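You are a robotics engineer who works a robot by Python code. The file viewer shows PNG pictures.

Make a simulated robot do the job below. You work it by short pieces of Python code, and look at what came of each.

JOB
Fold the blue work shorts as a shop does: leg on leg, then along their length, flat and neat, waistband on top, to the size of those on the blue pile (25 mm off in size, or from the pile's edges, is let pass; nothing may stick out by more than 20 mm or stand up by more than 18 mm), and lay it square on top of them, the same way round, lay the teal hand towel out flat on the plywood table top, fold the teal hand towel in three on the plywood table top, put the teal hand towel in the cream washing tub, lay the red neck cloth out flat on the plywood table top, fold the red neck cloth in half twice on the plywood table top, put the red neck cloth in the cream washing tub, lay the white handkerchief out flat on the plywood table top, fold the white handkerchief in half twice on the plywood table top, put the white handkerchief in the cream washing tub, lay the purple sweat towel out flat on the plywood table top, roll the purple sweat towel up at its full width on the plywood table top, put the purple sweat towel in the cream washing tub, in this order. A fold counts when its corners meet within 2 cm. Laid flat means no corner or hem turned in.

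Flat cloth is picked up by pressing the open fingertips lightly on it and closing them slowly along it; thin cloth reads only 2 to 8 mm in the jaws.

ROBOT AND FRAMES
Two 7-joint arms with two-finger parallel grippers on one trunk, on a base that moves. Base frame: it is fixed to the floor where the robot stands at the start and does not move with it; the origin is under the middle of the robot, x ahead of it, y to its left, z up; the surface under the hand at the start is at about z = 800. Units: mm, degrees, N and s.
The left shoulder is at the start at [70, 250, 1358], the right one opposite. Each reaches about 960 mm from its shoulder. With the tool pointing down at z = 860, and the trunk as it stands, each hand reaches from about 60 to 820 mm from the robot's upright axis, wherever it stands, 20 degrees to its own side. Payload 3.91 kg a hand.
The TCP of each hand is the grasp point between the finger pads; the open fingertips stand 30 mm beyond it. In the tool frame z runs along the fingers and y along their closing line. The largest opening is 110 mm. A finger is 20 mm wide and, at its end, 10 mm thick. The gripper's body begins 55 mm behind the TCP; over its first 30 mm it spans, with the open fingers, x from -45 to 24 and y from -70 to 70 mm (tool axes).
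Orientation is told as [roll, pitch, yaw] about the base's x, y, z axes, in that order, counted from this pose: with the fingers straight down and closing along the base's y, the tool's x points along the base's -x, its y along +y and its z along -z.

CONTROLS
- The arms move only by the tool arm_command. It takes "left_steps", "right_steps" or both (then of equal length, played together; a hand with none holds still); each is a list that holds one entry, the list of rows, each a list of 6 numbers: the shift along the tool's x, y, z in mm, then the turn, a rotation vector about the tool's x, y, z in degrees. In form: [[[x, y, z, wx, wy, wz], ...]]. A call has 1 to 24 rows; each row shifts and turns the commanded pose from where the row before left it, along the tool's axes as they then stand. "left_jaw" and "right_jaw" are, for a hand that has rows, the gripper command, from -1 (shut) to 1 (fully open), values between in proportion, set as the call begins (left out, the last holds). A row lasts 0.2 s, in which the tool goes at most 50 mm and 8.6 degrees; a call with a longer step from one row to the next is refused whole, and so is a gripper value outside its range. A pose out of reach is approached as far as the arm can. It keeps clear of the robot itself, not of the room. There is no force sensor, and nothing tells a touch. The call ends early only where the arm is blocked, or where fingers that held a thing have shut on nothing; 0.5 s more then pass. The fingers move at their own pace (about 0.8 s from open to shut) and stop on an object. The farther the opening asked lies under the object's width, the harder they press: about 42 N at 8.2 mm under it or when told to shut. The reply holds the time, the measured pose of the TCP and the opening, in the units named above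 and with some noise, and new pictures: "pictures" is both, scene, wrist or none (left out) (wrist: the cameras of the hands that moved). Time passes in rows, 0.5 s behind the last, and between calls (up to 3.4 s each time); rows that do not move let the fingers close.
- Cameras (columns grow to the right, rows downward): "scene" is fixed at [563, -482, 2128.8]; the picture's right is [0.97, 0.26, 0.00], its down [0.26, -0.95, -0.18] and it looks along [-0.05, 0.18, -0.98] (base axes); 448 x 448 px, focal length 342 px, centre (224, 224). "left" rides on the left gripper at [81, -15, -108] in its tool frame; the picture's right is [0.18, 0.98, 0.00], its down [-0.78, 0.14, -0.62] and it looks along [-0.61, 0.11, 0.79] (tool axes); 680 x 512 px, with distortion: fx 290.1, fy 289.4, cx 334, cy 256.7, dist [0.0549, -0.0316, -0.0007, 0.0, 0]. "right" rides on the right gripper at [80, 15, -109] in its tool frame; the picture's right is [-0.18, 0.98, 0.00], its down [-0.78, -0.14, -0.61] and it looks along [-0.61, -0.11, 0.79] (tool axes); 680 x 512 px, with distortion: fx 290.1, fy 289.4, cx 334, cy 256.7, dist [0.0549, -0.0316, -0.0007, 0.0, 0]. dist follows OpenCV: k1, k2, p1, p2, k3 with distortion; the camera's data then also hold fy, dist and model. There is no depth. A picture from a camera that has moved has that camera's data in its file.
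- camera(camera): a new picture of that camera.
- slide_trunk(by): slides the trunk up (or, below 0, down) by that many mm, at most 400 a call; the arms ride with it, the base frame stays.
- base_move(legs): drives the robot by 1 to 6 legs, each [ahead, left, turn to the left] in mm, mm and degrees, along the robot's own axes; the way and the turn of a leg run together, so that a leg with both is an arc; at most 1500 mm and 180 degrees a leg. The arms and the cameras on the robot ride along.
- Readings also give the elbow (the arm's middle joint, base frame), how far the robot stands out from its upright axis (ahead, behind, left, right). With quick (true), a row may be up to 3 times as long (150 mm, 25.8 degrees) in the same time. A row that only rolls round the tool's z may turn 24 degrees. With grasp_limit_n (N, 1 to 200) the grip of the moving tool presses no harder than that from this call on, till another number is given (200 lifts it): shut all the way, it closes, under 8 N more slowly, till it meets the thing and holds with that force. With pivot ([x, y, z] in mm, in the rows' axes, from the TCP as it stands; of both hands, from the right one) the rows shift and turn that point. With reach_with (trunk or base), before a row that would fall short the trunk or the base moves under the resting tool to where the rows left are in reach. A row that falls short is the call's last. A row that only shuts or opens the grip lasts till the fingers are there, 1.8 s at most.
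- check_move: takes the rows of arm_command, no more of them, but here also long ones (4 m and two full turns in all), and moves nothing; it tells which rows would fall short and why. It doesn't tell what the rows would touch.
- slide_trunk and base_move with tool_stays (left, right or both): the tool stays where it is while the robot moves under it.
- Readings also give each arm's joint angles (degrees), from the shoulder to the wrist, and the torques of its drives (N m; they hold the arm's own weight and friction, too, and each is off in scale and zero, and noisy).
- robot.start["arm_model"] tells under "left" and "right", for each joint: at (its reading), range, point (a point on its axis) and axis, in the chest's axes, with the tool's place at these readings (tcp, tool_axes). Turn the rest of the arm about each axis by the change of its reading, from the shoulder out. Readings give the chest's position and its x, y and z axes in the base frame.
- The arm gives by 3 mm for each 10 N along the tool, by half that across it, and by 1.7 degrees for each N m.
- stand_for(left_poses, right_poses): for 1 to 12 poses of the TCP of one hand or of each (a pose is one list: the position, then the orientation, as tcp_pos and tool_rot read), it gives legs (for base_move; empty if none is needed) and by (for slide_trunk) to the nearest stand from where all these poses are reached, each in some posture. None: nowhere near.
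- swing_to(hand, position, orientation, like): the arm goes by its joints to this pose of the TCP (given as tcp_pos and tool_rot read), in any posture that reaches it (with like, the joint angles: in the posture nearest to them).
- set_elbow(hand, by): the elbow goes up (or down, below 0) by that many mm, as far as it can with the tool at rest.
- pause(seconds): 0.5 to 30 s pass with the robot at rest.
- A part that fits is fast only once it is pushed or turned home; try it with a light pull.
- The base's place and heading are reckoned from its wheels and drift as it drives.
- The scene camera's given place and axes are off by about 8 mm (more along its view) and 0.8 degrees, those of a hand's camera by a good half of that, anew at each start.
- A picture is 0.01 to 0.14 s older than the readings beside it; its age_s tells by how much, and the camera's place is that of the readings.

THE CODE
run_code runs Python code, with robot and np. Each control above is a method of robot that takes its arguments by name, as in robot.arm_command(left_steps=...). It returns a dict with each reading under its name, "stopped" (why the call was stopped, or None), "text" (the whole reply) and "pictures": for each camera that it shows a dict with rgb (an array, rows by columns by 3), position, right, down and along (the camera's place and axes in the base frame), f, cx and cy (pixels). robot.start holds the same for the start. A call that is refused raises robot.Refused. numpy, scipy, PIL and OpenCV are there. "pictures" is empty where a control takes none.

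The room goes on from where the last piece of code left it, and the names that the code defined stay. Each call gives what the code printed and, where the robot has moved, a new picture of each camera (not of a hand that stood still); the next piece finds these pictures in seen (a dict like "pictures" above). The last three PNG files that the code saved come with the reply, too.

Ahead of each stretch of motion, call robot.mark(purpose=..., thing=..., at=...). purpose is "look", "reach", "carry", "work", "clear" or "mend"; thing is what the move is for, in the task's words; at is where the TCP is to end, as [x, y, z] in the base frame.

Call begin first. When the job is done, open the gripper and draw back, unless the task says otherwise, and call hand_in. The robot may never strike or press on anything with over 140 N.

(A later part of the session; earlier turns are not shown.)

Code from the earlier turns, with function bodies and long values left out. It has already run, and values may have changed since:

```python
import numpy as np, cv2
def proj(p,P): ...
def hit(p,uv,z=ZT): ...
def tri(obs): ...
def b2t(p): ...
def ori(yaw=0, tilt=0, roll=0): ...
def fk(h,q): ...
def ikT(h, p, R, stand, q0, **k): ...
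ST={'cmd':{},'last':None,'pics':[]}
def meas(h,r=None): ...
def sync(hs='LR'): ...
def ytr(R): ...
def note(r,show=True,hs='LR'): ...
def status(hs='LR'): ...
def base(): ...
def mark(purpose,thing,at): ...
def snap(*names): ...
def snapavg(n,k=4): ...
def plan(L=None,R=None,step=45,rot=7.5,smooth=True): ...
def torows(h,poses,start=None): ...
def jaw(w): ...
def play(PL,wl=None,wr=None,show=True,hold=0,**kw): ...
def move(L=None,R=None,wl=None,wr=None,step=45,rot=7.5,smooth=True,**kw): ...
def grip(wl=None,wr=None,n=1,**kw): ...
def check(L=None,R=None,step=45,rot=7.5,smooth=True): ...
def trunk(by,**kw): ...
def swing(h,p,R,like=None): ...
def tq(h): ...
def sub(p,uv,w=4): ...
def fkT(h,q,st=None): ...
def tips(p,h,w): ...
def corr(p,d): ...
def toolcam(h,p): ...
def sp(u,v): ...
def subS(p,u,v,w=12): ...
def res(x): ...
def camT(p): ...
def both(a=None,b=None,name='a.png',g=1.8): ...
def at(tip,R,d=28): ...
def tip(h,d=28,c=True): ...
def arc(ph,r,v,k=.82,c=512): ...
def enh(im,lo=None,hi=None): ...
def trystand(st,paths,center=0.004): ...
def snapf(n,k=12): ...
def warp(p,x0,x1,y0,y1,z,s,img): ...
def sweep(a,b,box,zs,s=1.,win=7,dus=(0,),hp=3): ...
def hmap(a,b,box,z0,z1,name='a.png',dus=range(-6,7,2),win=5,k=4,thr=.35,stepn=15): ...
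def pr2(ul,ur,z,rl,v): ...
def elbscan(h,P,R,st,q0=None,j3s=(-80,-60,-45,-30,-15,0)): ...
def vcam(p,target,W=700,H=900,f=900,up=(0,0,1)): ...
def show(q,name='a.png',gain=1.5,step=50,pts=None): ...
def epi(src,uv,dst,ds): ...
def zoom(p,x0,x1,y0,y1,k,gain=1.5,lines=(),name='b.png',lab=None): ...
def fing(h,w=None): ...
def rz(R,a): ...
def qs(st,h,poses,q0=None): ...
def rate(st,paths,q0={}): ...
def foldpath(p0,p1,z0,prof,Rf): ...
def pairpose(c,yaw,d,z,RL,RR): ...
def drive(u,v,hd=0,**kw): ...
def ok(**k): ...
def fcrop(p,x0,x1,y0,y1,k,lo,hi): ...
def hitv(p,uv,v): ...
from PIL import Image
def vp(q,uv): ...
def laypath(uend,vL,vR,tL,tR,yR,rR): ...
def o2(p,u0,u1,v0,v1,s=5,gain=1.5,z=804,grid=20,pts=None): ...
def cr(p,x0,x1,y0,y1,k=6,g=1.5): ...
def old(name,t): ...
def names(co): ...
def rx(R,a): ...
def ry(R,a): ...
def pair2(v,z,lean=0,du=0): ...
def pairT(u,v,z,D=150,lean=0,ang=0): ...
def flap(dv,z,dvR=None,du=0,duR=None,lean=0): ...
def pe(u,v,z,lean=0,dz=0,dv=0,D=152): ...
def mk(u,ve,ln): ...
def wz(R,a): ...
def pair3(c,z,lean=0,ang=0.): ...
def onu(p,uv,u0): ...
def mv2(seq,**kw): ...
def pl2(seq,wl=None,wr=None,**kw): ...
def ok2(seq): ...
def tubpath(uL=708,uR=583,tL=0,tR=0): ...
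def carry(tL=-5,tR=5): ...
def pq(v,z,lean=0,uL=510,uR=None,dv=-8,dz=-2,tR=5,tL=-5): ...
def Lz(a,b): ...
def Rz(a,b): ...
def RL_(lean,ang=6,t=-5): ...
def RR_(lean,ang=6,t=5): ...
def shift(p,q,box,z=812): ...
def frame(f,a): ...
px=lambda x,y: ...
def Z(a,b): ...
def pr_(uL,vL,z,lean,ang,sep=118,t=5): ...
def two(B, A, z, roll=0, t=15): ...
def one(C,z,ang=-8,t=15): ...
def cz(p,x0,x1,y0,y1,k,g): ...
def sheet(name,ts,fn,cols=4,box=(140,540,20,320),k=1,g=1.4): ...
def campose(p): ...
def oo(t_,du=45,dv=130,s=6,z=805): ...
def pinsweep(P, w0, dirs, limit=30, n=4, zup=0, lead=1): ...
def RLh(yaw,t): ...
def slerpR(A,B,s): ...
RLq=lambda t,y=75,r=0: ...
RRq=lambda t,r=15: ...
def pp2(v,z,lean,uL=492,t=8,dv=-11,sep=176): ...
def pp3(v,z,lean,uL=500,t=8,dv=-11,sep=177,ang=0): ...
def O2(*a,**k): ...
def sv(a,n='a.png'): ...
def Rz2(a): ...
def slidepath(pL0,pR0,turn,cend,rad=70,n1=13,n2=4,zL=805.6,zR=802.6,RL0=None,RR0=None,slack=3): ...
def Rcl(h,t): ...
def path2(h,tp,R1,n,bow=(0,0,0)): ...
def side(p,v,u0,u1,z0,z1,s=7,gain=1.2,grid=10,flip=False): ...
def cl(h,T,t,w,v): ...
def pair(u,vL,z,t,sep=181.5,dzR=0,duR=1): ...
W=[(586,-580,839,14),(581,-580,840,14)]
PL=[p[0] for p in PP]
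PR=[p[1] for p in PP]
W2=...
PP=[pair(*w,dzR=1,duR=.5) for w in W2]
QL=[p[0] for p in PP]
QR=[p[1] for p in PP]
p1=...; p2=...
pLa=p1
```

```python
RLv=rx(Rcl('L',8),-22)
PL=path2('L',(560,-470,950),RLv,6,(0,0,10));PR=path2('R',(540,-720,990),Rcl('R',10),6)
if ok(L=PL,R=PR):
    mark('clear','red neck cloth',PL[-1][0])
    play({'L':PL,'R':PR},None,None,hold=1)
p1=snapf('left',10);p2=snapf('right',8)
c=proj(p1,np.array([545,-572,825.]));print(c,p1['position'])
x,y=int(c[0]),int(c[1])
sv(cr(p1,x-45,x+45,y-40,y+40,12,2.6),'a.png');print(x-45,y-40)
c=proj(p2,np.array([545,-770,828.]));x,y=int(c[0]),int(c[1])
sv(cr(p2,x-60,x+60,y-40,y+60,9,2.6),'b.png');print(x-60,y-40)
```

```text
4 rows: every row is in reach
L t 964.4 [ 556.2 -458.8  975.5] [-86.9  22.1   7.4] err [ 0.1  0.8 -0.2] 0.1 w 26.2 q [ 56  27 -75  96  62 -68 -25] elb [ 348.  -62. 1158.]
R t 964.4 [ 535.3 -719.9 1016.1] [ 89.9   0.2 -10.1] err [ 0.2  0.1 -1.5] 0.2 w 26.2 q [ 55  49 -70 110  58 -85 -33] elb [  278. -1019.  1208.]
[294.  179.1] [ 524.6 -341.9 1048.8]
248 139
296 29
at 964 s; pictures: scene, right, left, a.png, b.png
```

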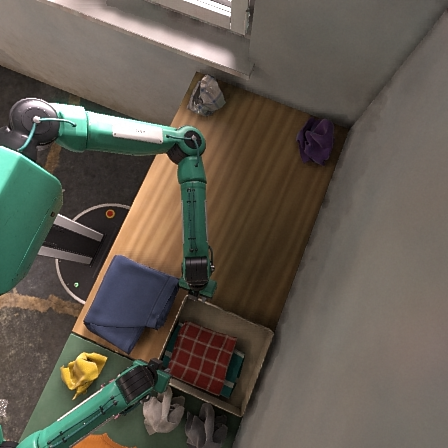

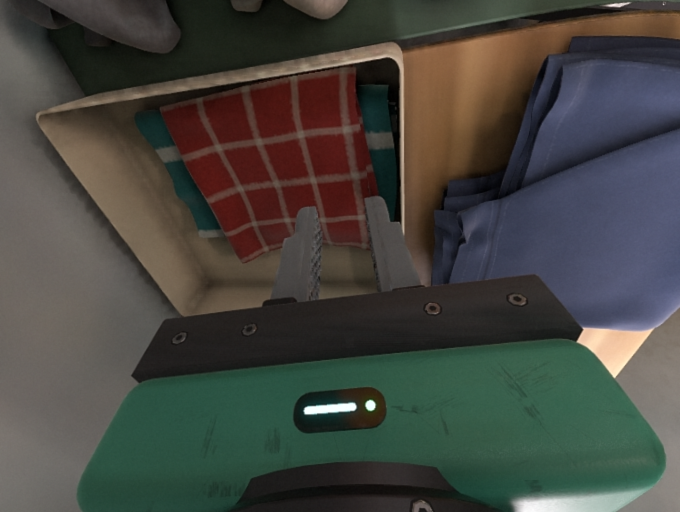

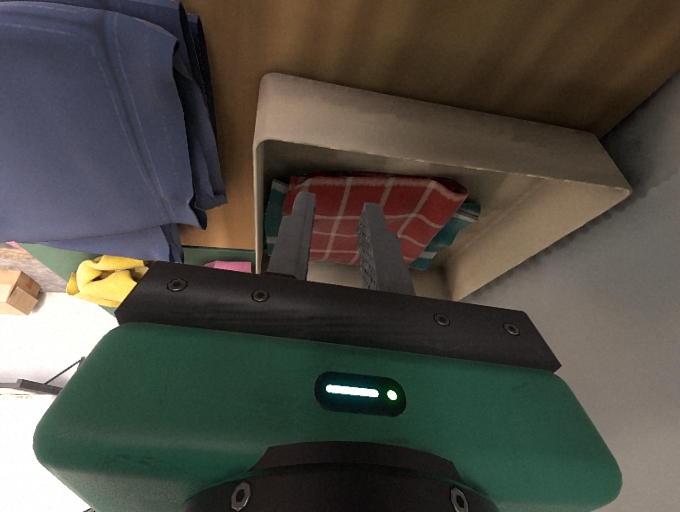

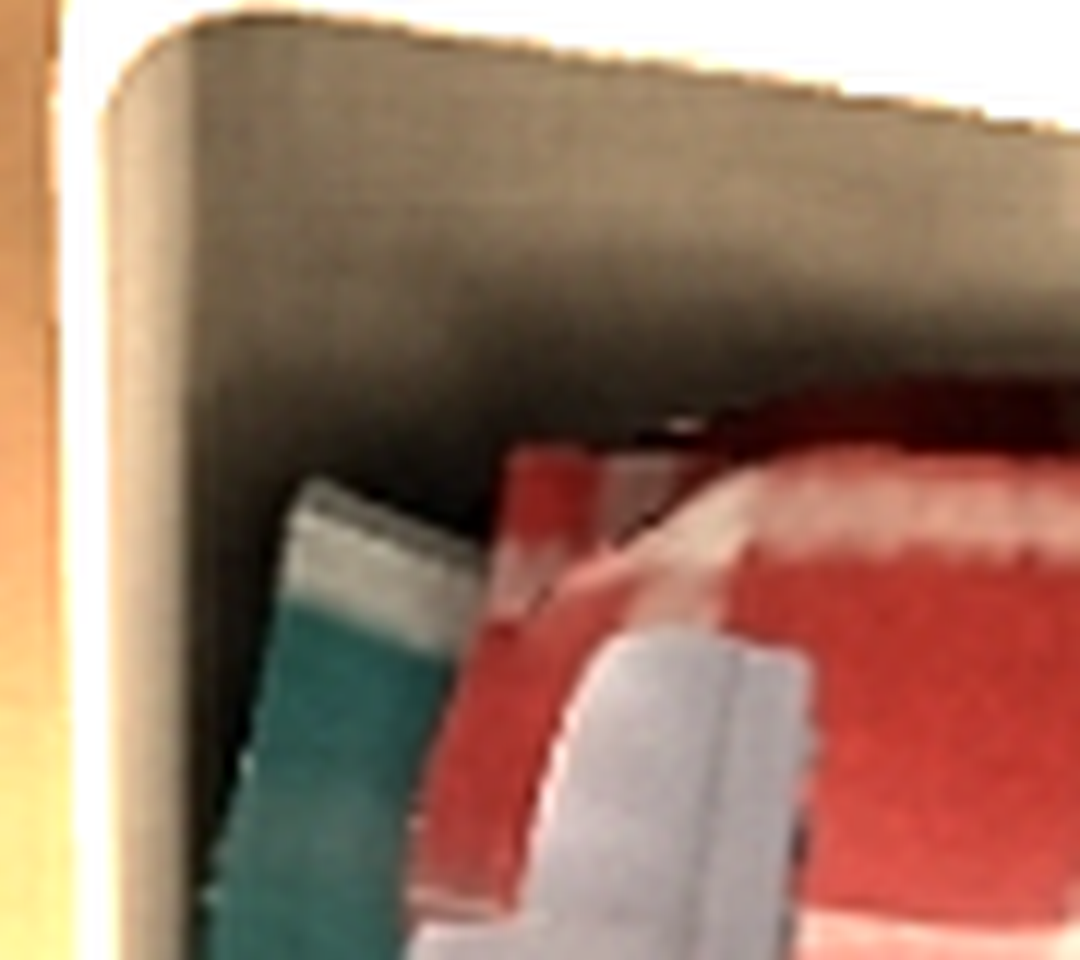

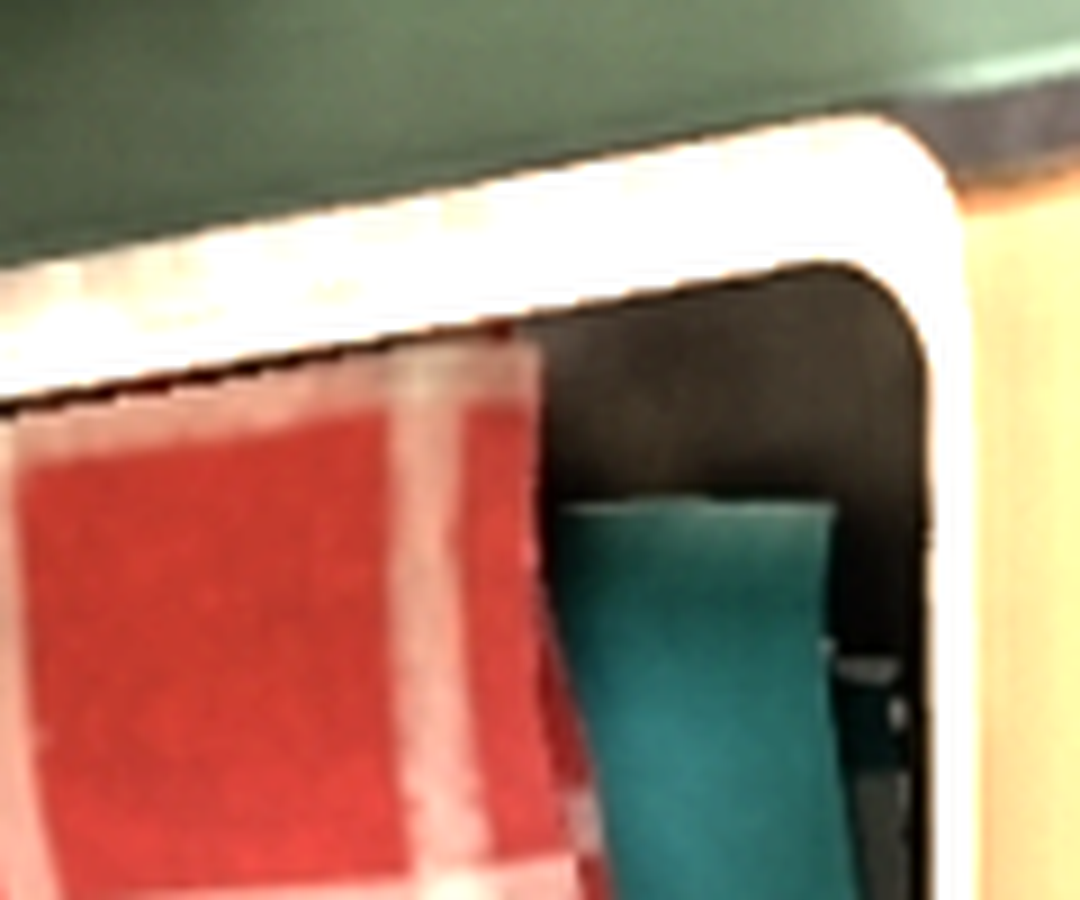

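```python
o=np.array([.5,.5])
print('2nd',tri([(pLa,np.array([245,115.7])-o),(p1,np.array([290.5,176.3])-o)]))
print('top',tri([(pLa,np.array([256.4,120.8])-o),(p1,np.array([295.5,187.3])-o)]))
for z in (812,816,820): print('low',hit(p1,np.array([301,175.5])-o,z),hit(p1,np.array([322,170.5])-o,z))
print('teal',tri([(pLa,np.array([222,129.3])-o),(p1,np.array([273,181.5])-o)]))
f=p1['f32'][160:200,280:335]
im=np.clip((f/60.)**.6*255,0,255).astype(np.uint8)
sv(np.array(Image.fromarray(im).resize((55*20,40*20),Image.LANCZOS)),'a.png')
```

```text
2nd (array([ 540.8, -568.9,  824. ]), [0.2, 0.2])
top (array([ 547.9, -567.7,  839.1]), [2.2, 2.2])
low [ 552.6 -578.   812. ] [ 574.1 -567.1  812. ]
low [ 552.1 -574.1  816. ] [ 573.3 -563.3  816. ]
low [ 551.7 -570.1  820. ] [ 572.4 -559.5  820. ]
teal (array([ 523. , -582.5,  821.2]), [0.0, 0.0])
at 964 s; pictures: a.png
```

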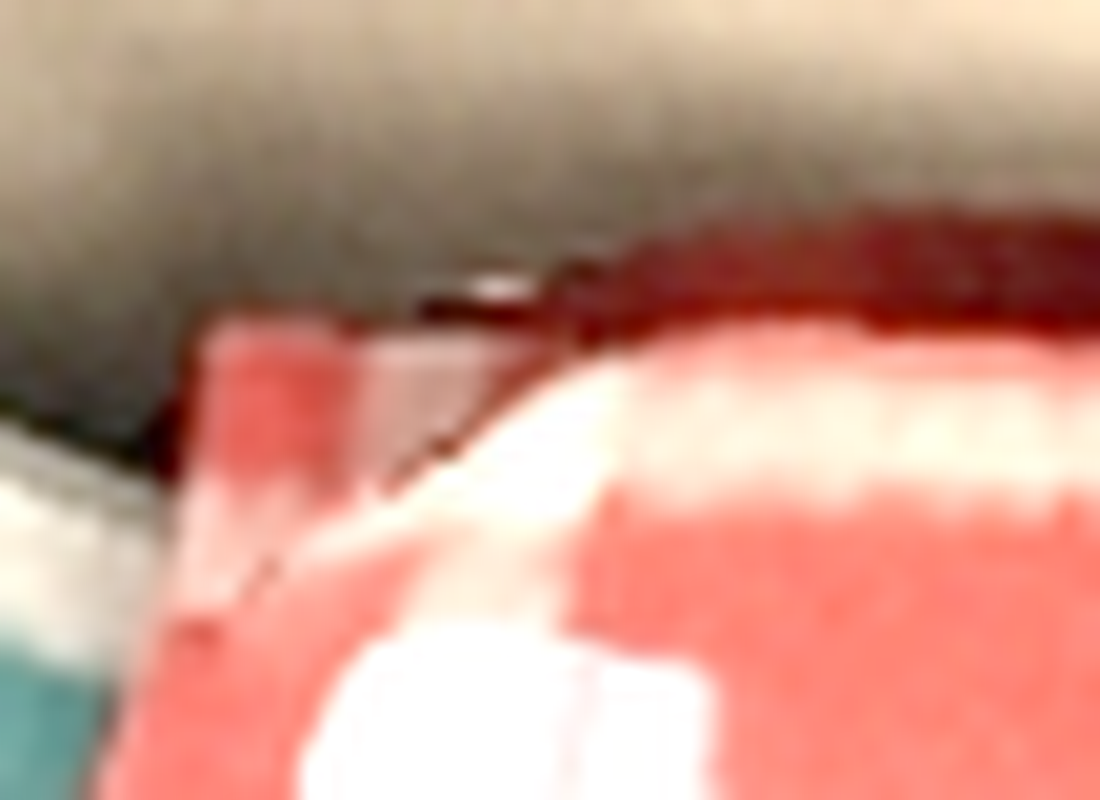

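```python
pS=snapf('scene',24)
sv(O2(pS,150,400,150,420,s=4,z=825,gain=1.5,grid=20),'a.png')
sv(cr(pS,180,236,66,126,16,1.6),'b.png')
# earlier hand-camera views of the heap
c=[]
for e in ST['pics']:
    if e.get('name') in('left','right') and e.get('t'):
        P=np.array([255,300,830.]);dd=P-e['position']
        if dd@e['along']>0:
            uv=proj(e,P)
            if 20<uv[0]<660 and 20<uv[1]<(270 if 130<uv[0]<570 else 420) and dd@e['along']/np.linalg.norm(dd)>.55: c.append((np.linalg.norm(dd),e['name'],e['t'],uv.round()))
c.sort(key=lambda x:x[0]);print(c[:14])
```

```text
[(np.float64(479.57551655049525), 'left', 452.1, array([465.,  41.])), (np.float64(563.563560115622), 'left', 858.8, array([178., 237.])), (np.float64(609.2065889753828), 'left', 421.6, array([552.,  65.])), (np.float64(609.2065979743596), 'left', 421.6, array([552.,  65.])), (np.float64(634.2433841852853), 'left', 626.7, array([ 31., 231.])), (np.float64(647.470471352781), 'left', 782.1, array([531., 209.])), (np.float64(726.1914728372403), 'left', 575.5, array([ 90., 204.])), (np.float64(726.1914728372404), 'left', 575.5, array([ 90., 204.])), (np.float64(732.3971873940308), 'left', 668.8, array([ 51., 221.])), (np.float64(732.799687102058), 'left', 666.3, array([ 52., 224.])), (np.float64(733.7452351063222), 'left', 661.4, array([ 54., 223.])), (np.float64(734.7455384461903), 'left', 670.6, array([119., 182.])), (np.float64(738.246137908678), 'left', 630.0, array([ 73., 188.])), (np.float64(738.4845931942095), 'left', 865.2, array([ 69., 194.]))]
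at 964 s; pictures: _o.png, a.png, b.png
```

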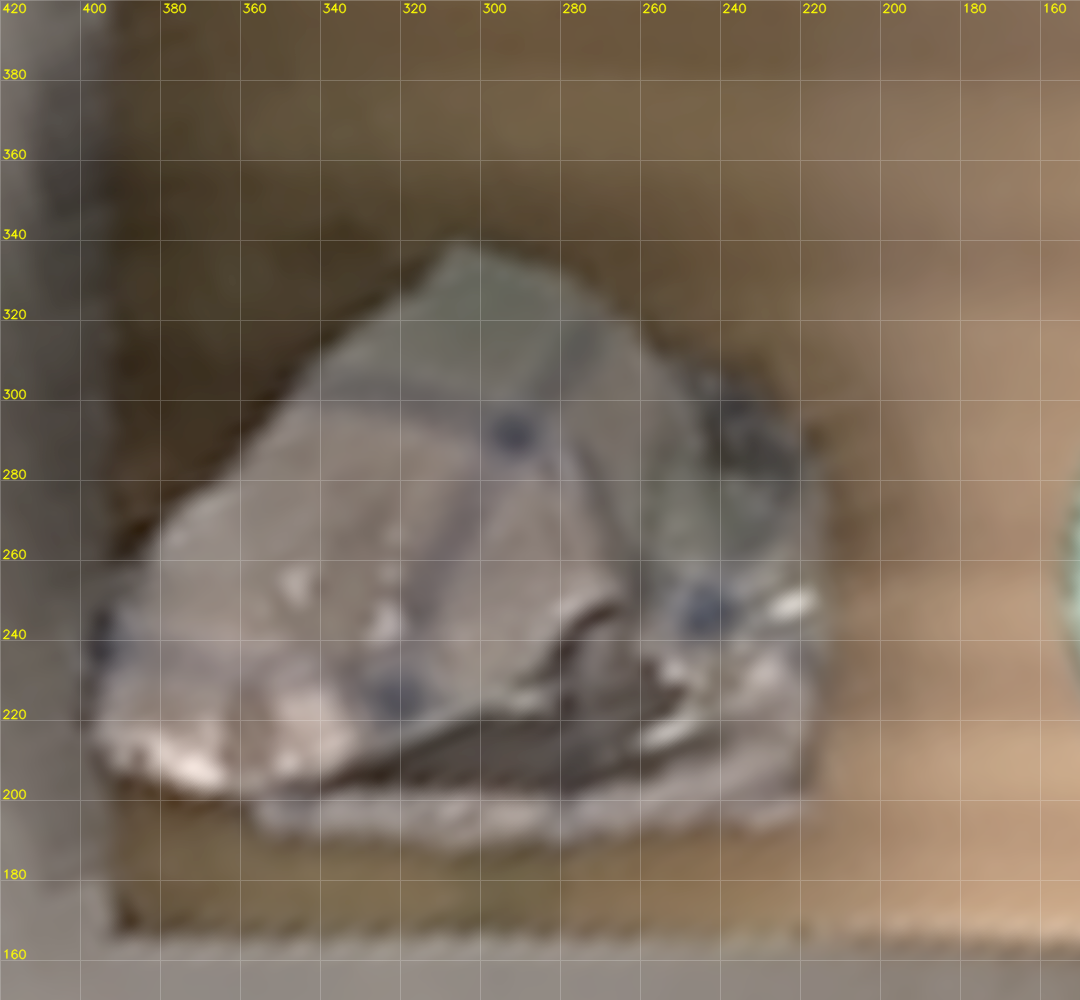

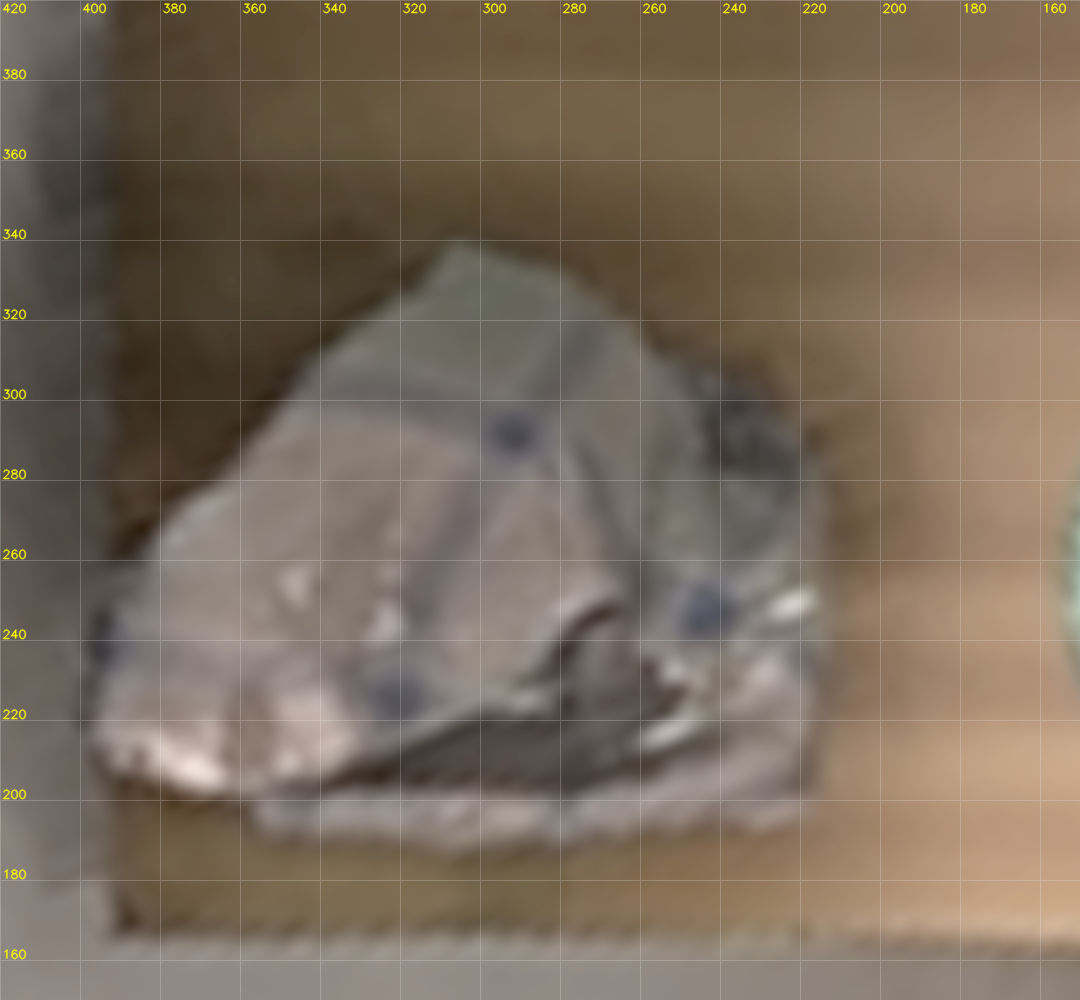

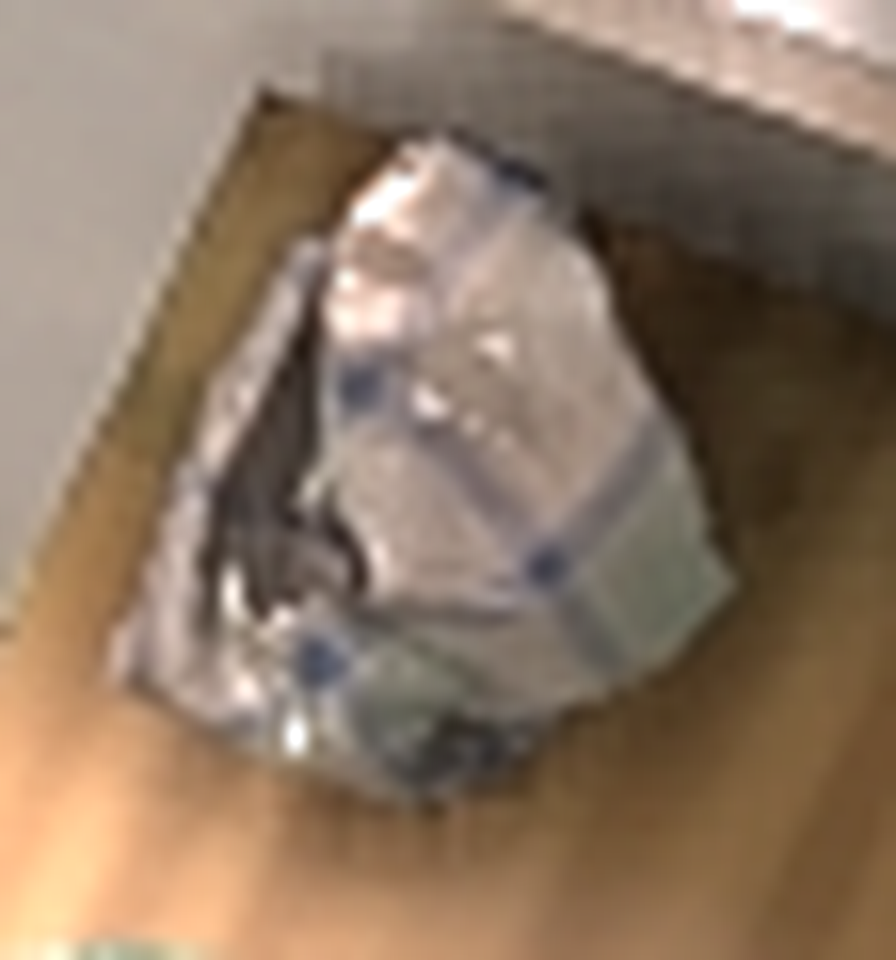

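```python
ims=[]
for t_ in (452.1,858.8,421.6,782.1):
    q=vcam(old('left',t_),(260,300,825),500,400,1100);ims.append(show(q,None,1.5))
sv(np.vstack([np.hstack(ims[:2]),np.hstack(ims[2:])]),'a.png')
for st in [(-58,-239,0,1359),(-45,-245,25,1359),(-100,-200,35,1359),(-150,-150,30,1359),(-120,-250,45,1359),(-250,-100,20,1359)]:
    for yaw in (75,-105,-15):
        rate(st,{'L':[at((330,200,1000),rx(ori(yaw,0,0),10)),at((320,280,830),rx(ori(yaw,0,0),15))]})
```

```text
(-58, -239, 0, 1359)  | L e0 j2 73..79 j4 106..126 j6 86 j7 115..120 elb v389..402 u50..58 z1233
(-58, -239, 0, 1359)  | L e0 j2 76..82 j4 106..126 j6 81 j7 -58..-57 elb v395..405 u72..86 z1271
(-58, -239, 0, 1359)  | L e0 j2 75..82 j4 106..126 j6 82 j7 30..32 elb v394..405 u68..76 z1261
(-45, -245, 25, 1359)  | L e0 j2 44..44 j4 93..111 j6 102 j7 99..107 elb v340..353 u-16..14 z1142
(-45, -245, 25, 1359)  | L e0 j2 46..47 j4 93..111 j6 88 j7 -72..-64 elb v364..381 u17..37 z1201
(-45, -245, 25, 1359)  | L e0 j2 46..47 j4 93..111 j6 93 j7 15..23 elb v358..375 u6..28 z1183
(-100, -200, 35, 1359)  | L e0 j2 21..23 j4 77..95 j6 104 j7 96..104 elb v326..335 u-26..6 z1124
(-100, -200, 35, 1359)  | L e0 j2 23..23 j4 77..95 j6 87 j7 -75..-66 elb v351..370 u4..29 z1185
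(-100, -200, 35, 1359)  | L e0 j2 23..23 j4 77..95 j6 93 j7 12..21 elb v346..364 u-5..20 z1167
(-150, -150, 30, 1359)  | L e0 j2 17..20 j4 75..91 j6 105 j7 100..107 elb v355..357 u-17..19 z1120
(-150, -150, 30, 1359)  | L e0 j2 20..20 j4 75..91 j6 88 j7 -70..-62 elb v378..392 u16..46 z1185
(-150, -150, 30, 1359)  | L e0 j2 20..21 j4 75..91 j6 94 j7 17..25 elb v374..387 u6..36 z1167
(-120, -250, 45, 1359)  | L e0 j2 7..8 j4 56..77 j6 100 j7 82..90 elb v232..255 u-38..-26 z1132
(-120, -250, 45, 1359)  | L e0 j2 8..10 j4 56..77 j6 85 j7 -91..-80 elb v254..288 u-21..-13 z1180
(-120, -250, 45, 1359)  | L e0 j2 8..10 j4 56..77 j6 91 j7 -3..7 elb v248..282 u-28..-19 z1164
(-250, -100, 20, 1359)  | L e0 j2 15..17 j4 64..79 j6 105 j7 101..107 elb v356..358 u-15..18 z1123
(-250, -100, 20, 1359)  | L e0 j2 18..18 j4 64..79 j6 88 j7 -70..-62 elb v378..391 u16..44 z1186
(-250, -100, 20, 1359)  | L e0 j2 18..18 j4 64..79 j6 94 j7 17..25 elb v375..386 u7..35 z1168
at 964 s; pictures: a.png
```

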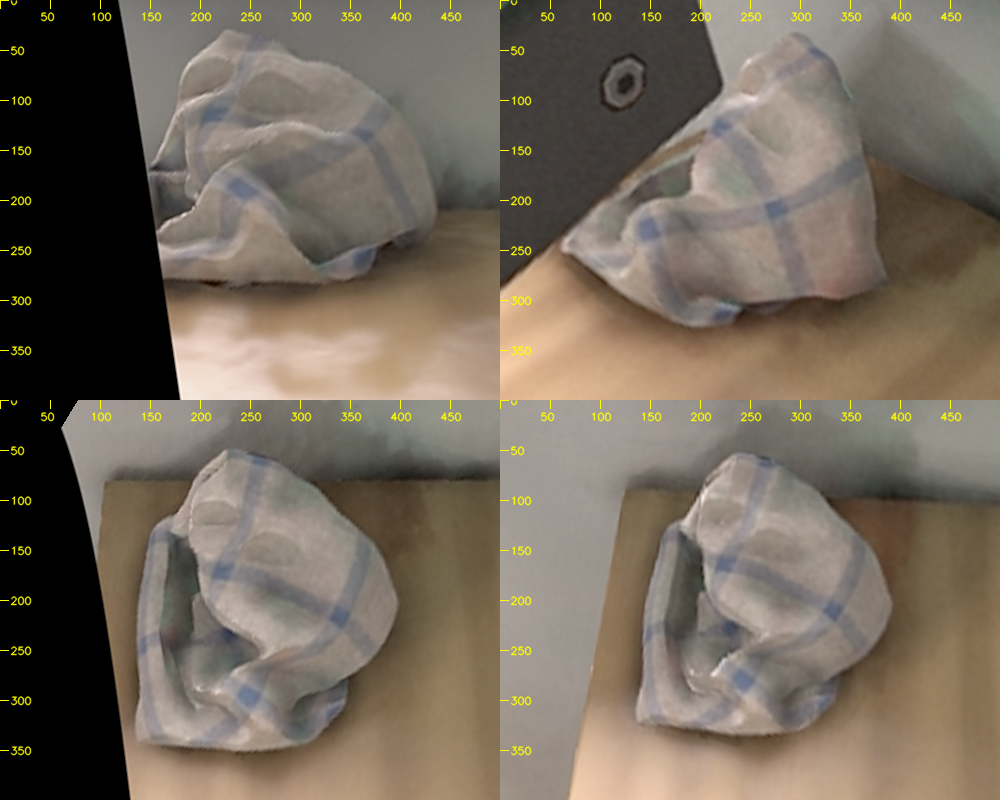

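```python
mark('reach','white handkerchief',(280,220,1020))
drive(-70,-255,28)
print(tip('L'),tip('R'))
RW=ori(30,5,0)
PL=path2('L',(290,215,985),RW,13,(0,0,20))
rate((*base()[:3],1359),{'L':PL})
if ok(L=PL): play({'L':PL},50,None,hold=1)
pL=snapf('left',8)
sv(O2(pL,150,380,170,410,s=4.5,z=820,gain=1.3,grid=20),'a.png')
```

```text
L t 966.6 [435.9  30.1 975.8] [-58.9  22.1   7.4] err [0. 0. 0.] 0.0 w 26.2 q [ 56  27 -75  96  62 -68 -25] elb [  67.  281. 1158.]
R t 966.6 [ 539.4 -210.7 1016.6] [117.9   0.1 -10.1] err [0. 0. 0.] 0.0 w 26.2 q [ 55  49 -70 110  58 -85 -33] elb [ 453. -596. 1208.]
base [ -67.1 -260.4   28.4 1358.9]
[444.2  22.8 950.1] [ 543.7 -208.4  989. ]
(np.float64(-67.08697622838709), np.float64(-260.3842307447435), np.float64(28.4), 1359)  | L e0 j2 27..51 j4 96..110 j6 80 j7 -17..60 elb v286..372 u-53..62 z1161
13 rows: every row is in reach
L t 969.8 [ 288.5  213.3 1013.3] [30.   5.   0.2] err [ 0.6 -0.5  0.4] 0.2 w 50.2 q [ 48  48 -61 110  59 -92  55] elb [ -70.  346. 1180.]
at 970 s; pictures: scene, right, left, _o.png, a.png
```

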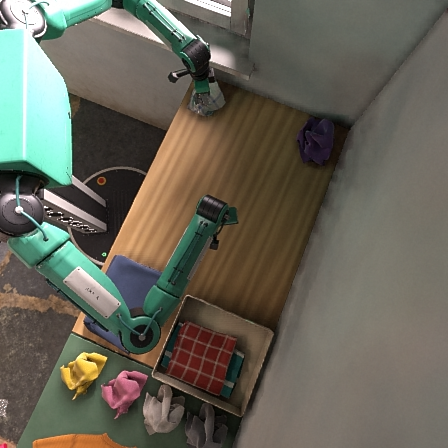

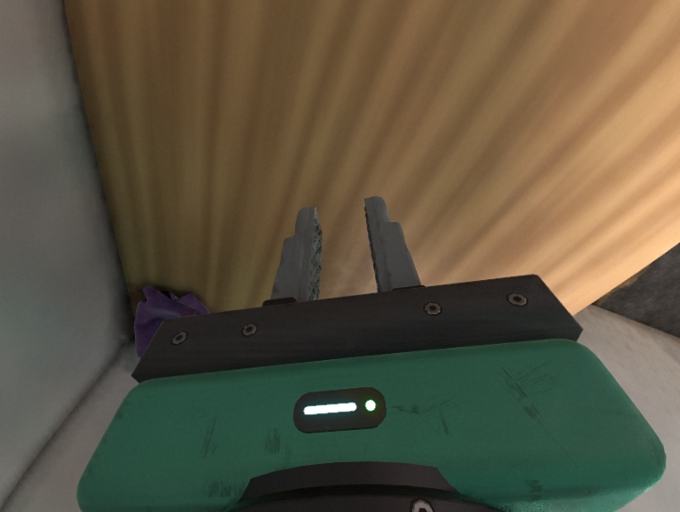

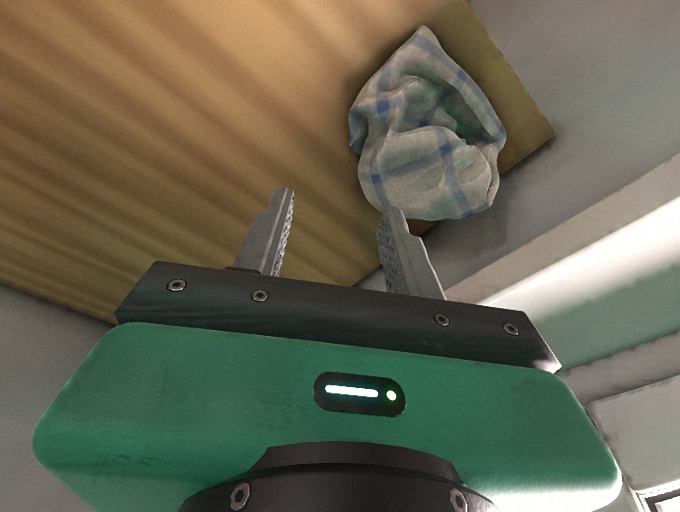

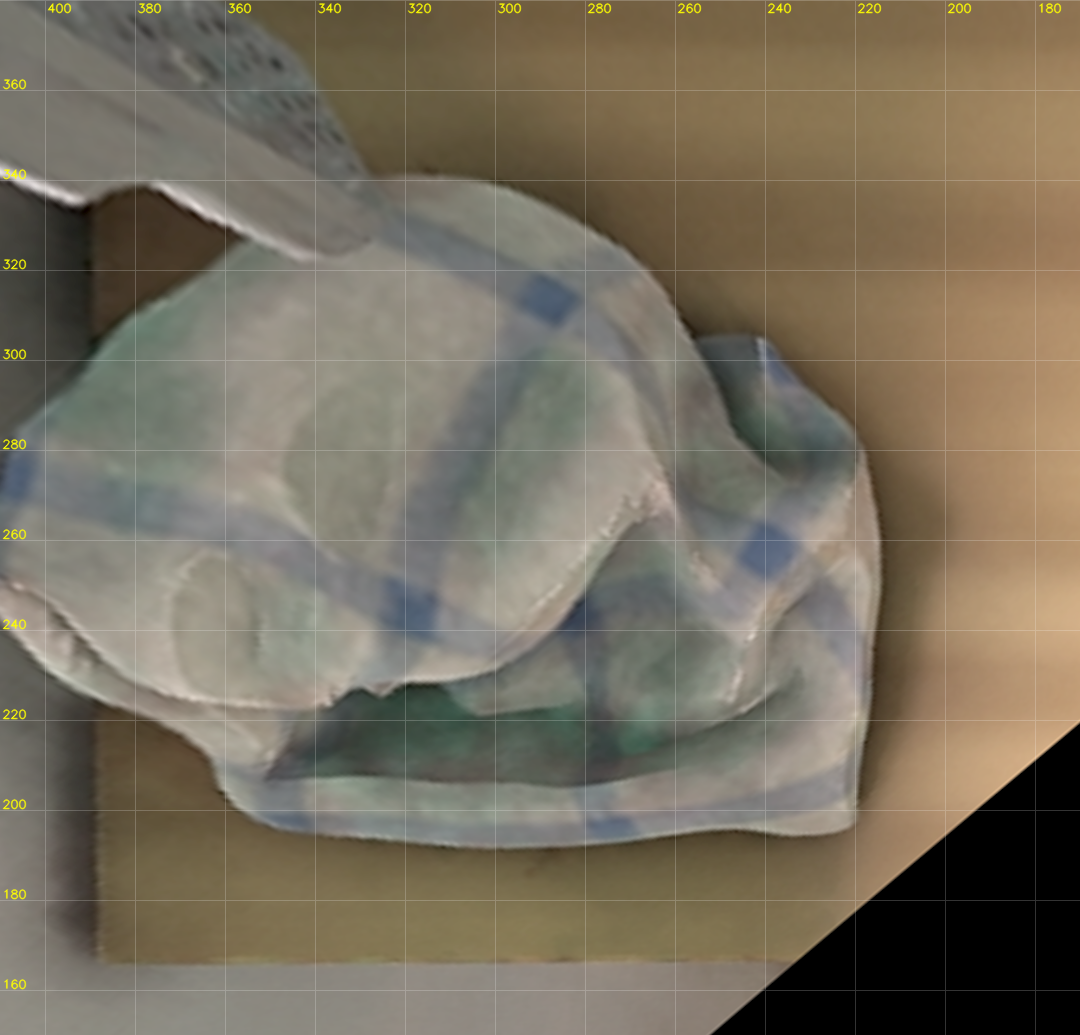

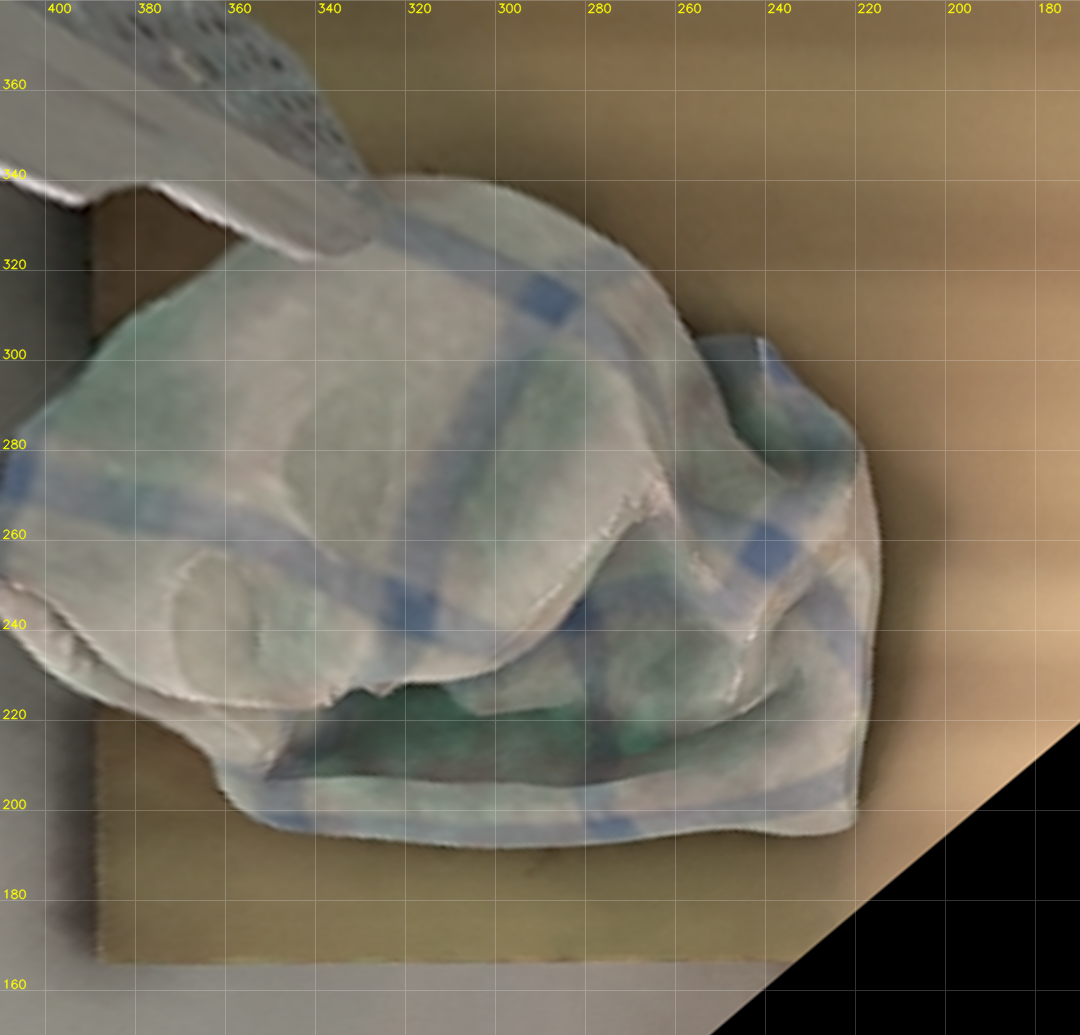

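```python
q1=vcam(old('left',452.1),(260,300,825),500,400,1100);q2=vcam(old('left',858.8),(260,300,825),500,400,1100);q4=vcam(old('left',782.1),(260,300,825),500,400,1100)
uv=proj(pL,np.array([257,239.5,820.]));print(uv,pL['position'])
print(tri([(pL,uv),(q1,(240,188)),(q2,(148,228)),(q4,(243,279))]))
uv=proj(pL,np.array([313,288,820.]))
print(tri([(pL,uv),(q1,(366,133)),(q2,(277,208)),(q4,(333,209))]))
uv=proj(pL,np.array([245,319,820.]))
print(tri([(pL,uv),(q1,(212,115)),(q2,(219,127)),(q4,(226,164))]))
q=vcam(pL,(240,245,830),900,900,2000);show(q,'a.png',1.4)
```

```text
[382.6 105.5] [ 218.1  154.4 1120. ]
(array([257.5, 234.4, 840.4]), [3.2, 0.2, 0.7, 3.5])
(array([305.5, 272.4, 857. ]), [4.0, 2.2, 1.0, 2.7])
(array([243.6, 295.8, 862.9]), [2.5, 0.5, 1.1, 3.1])
at 970 s; pictures: a.png
```

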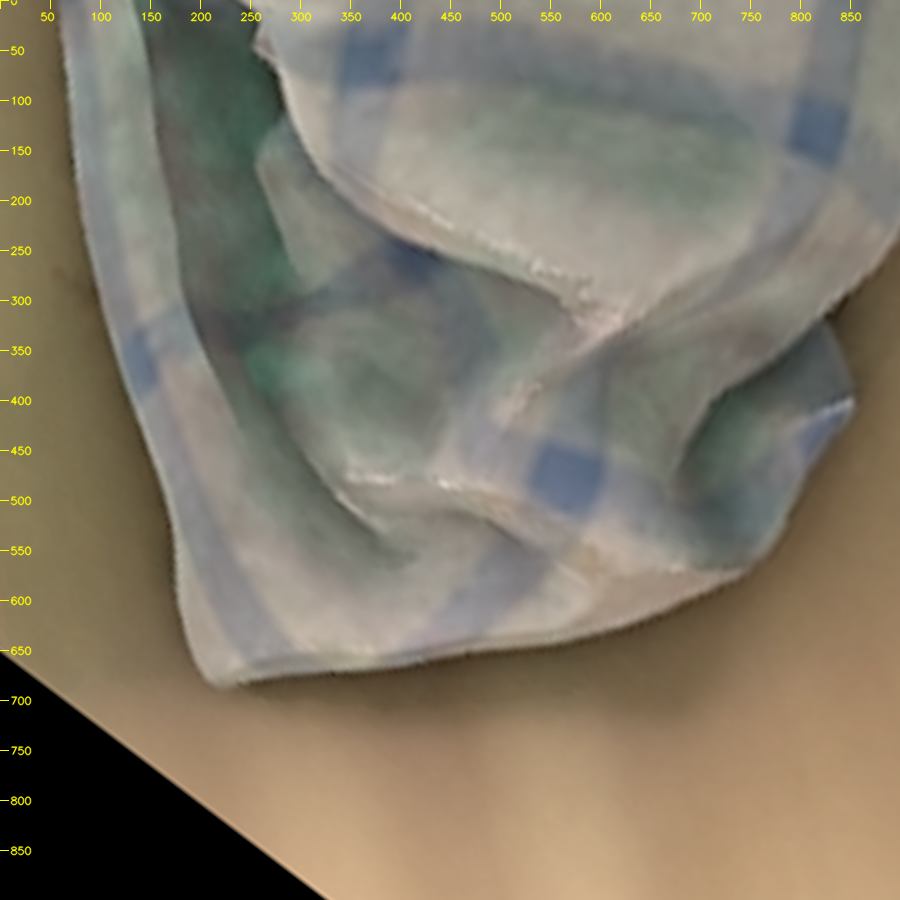

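```python
RW2=ori(15,5,0)
g=np.array([253,233,821.])
PL=path2('L',g+[0,0,50],RW2,4)+[at(g+[0,0,22],RW2),at(g+[0,0,6],RW2),at(g,RW2)]
if ok(L=PL):
    mark('reach','white handkerchief',PL[-1][0])
    play({'L':PL},44,None)
    grip(wl=0,grasp_limit_n=40)
    status()
p1=snapf('left',3)
```

```text
4 rows: every row is in reach
L t 971.7 [251.4 231.6 848.6] [15.1  5.   0. ] err [ 0.8 -0.8 -0.3] 0.1 w 44.2 q [ 37  49 -68  99  51 -71  35] elb [-109.  328. 1143.]
L t 973.5 [252.1 231.4 848.1] [15.1  4.8 -0.1] err [ 1.4 -1.  -0.8] 0.2 w 2.2 q [ 37  49 -68  98  51 -72  35] elb [-108.  328. 1142.]
L t 973.5 [252.1 231.4 848.1] [15.1  4.8 -0.1] err [ 1.4 -1.  -0.8] 0.2 w 2.2 q [ 37  49 -68  98  51 -72  35] elb [-108.  328. 1142.]
R t 973.5 [ 539.6 -211.4 1016.6] [117.9   0.1 -10.1] err [ 0.2 -0.7  0. ] 0.0 w 26.2 q [ 55  49 -70 110  59 -85 -33] elb [ 453. -596. 1208.]
at 974 s; pictures: scene, left
```

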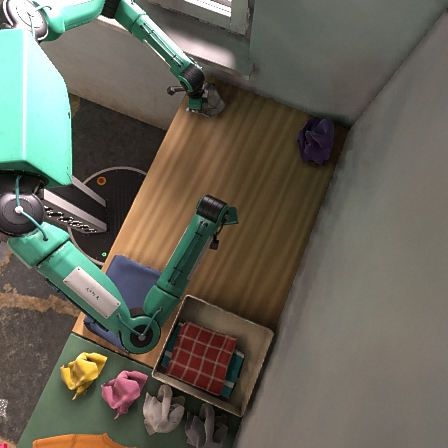

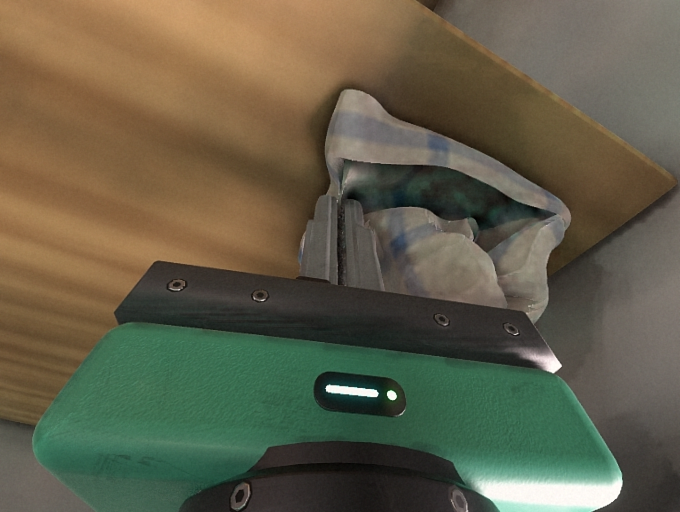

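```python
b=base()
def fut(p,R_,b1=(-58,-239,0)):
    a=b[2]-b1[2];q=np.array(p,float);q[:2]=np.array(b[:2])+Rz2(a)@(q[:2]-np.array(b1[:2]));return q,wz(R_,a)
pl,RLt=fut((545,-40,1240),ori(-10,30,0));pr,RRt=fut((530,-320,1030),ori(0,0,68))
print(pl,pr)
n=16
PL=path2('L',pl,RLt,n,(10,-30,0));PR=path2('R',pr,RRt,n,(0,-20,20))
rate((*b[:3],1359),{'L':PL,'R':PR})
if ok(L=PL,R=PR):
    mark('carry','white handkerchief',PL[-1][0])
    play({'L':PL,'R':PR},None,30)
    drive(-58,-239,0)
    print(tip('L'),tip('R'))
pL=snapf('left',1);pR=snapf('right',1);pS=snapf('scene',1)
```

```text
[ 368.8  201.3 1240. ] [ 488.8  -52.2 1030. ]
(np.float64(-66.96172650380569), np.float64(-260.56946709779623), np.float64(28.4), 1359)  | L e0 j2 48..51 j4 100..118 j6 81 j7 37..57 elb v332..382 u-105..-28 z1147 | R e0 j2 34..50 j4 89..106 j6 82 j7 -29..19 elb v-591..-544 u389..470 z1087
16 rows: every row is in reach
L t 977.4 [ 357.2  195.1 1264.3] [18.1 29.9  0.2] err [ 1.7 -1.8  0.1] 0.4 w 2.2 q [  69   44  -52  119   61 -100   50] elb [  -1.  361. 1262.]
R t 977.4 [ 501.2  -76.  1040.8] [28.3 -0.  68. ] err [ 0.1 -1.   0.3] 0.1 w 30.1 q [ 36  37 -45  90 111 -60  18] elb [ 400. -556. 1102.]
L t 979.4 [ 533.2  -44.3 1264.1] [-10.8  30.   -0.1] err [0. 0. 0.] 0.0 w 2.2 q [ 68  44 -51 119  61 -99  50] elb [ 299.  273. 1261.]
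R t 979.4 [ 527.9 -351.8 1040.6] [-0.9 -0.3 68. ] err [0. 0. 0.] 0.0 w 30.1 q [ 36  37 -45  90 111 -60  18] elb [ 207. -723. 1102.]
base [ -58.3 -240.    -0.8 1358.9]
[ 547.   -46.9 1239.9] [ 528.2 -325.8 1030.1]
at 980 s; pictures: scene, right, left
```

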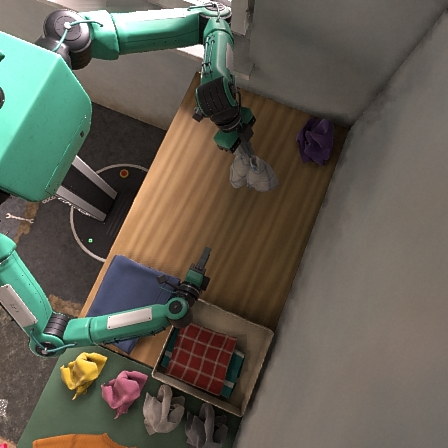

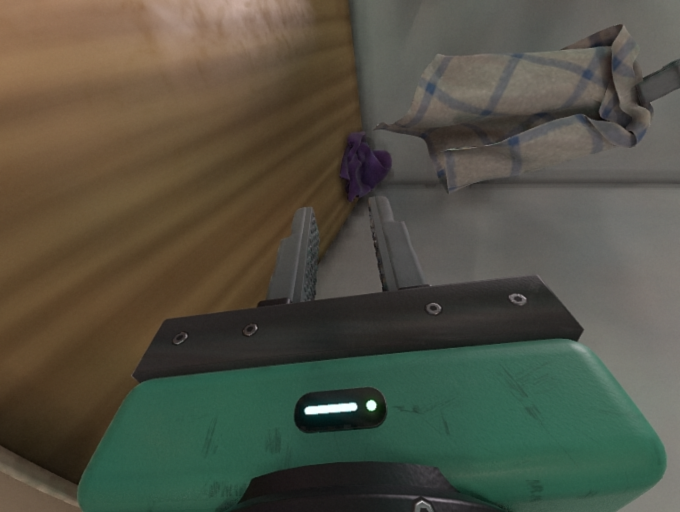

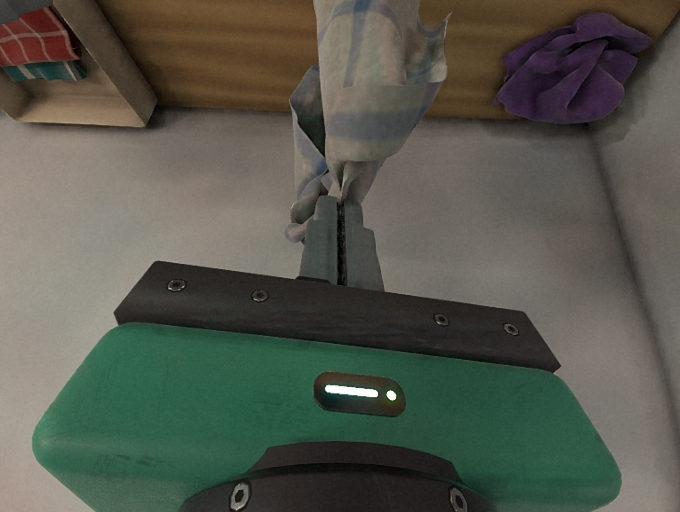

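```python
note(robot.pause(seconds=1.5),False)
pL=snapf('left',1);pR=snapf('right',3);pS=snapf('scene',3)
q=vcam(pR,(547,-47,1100),800,1000,1000);show(q,'a.png',1.5);qR=q
q=vcam(pS,(547,-47,1100),800,800,3000);show(q,'b.png',1.5);qS=q
```

```text
at 985 s; pictures: scene, a.png, b.png
```

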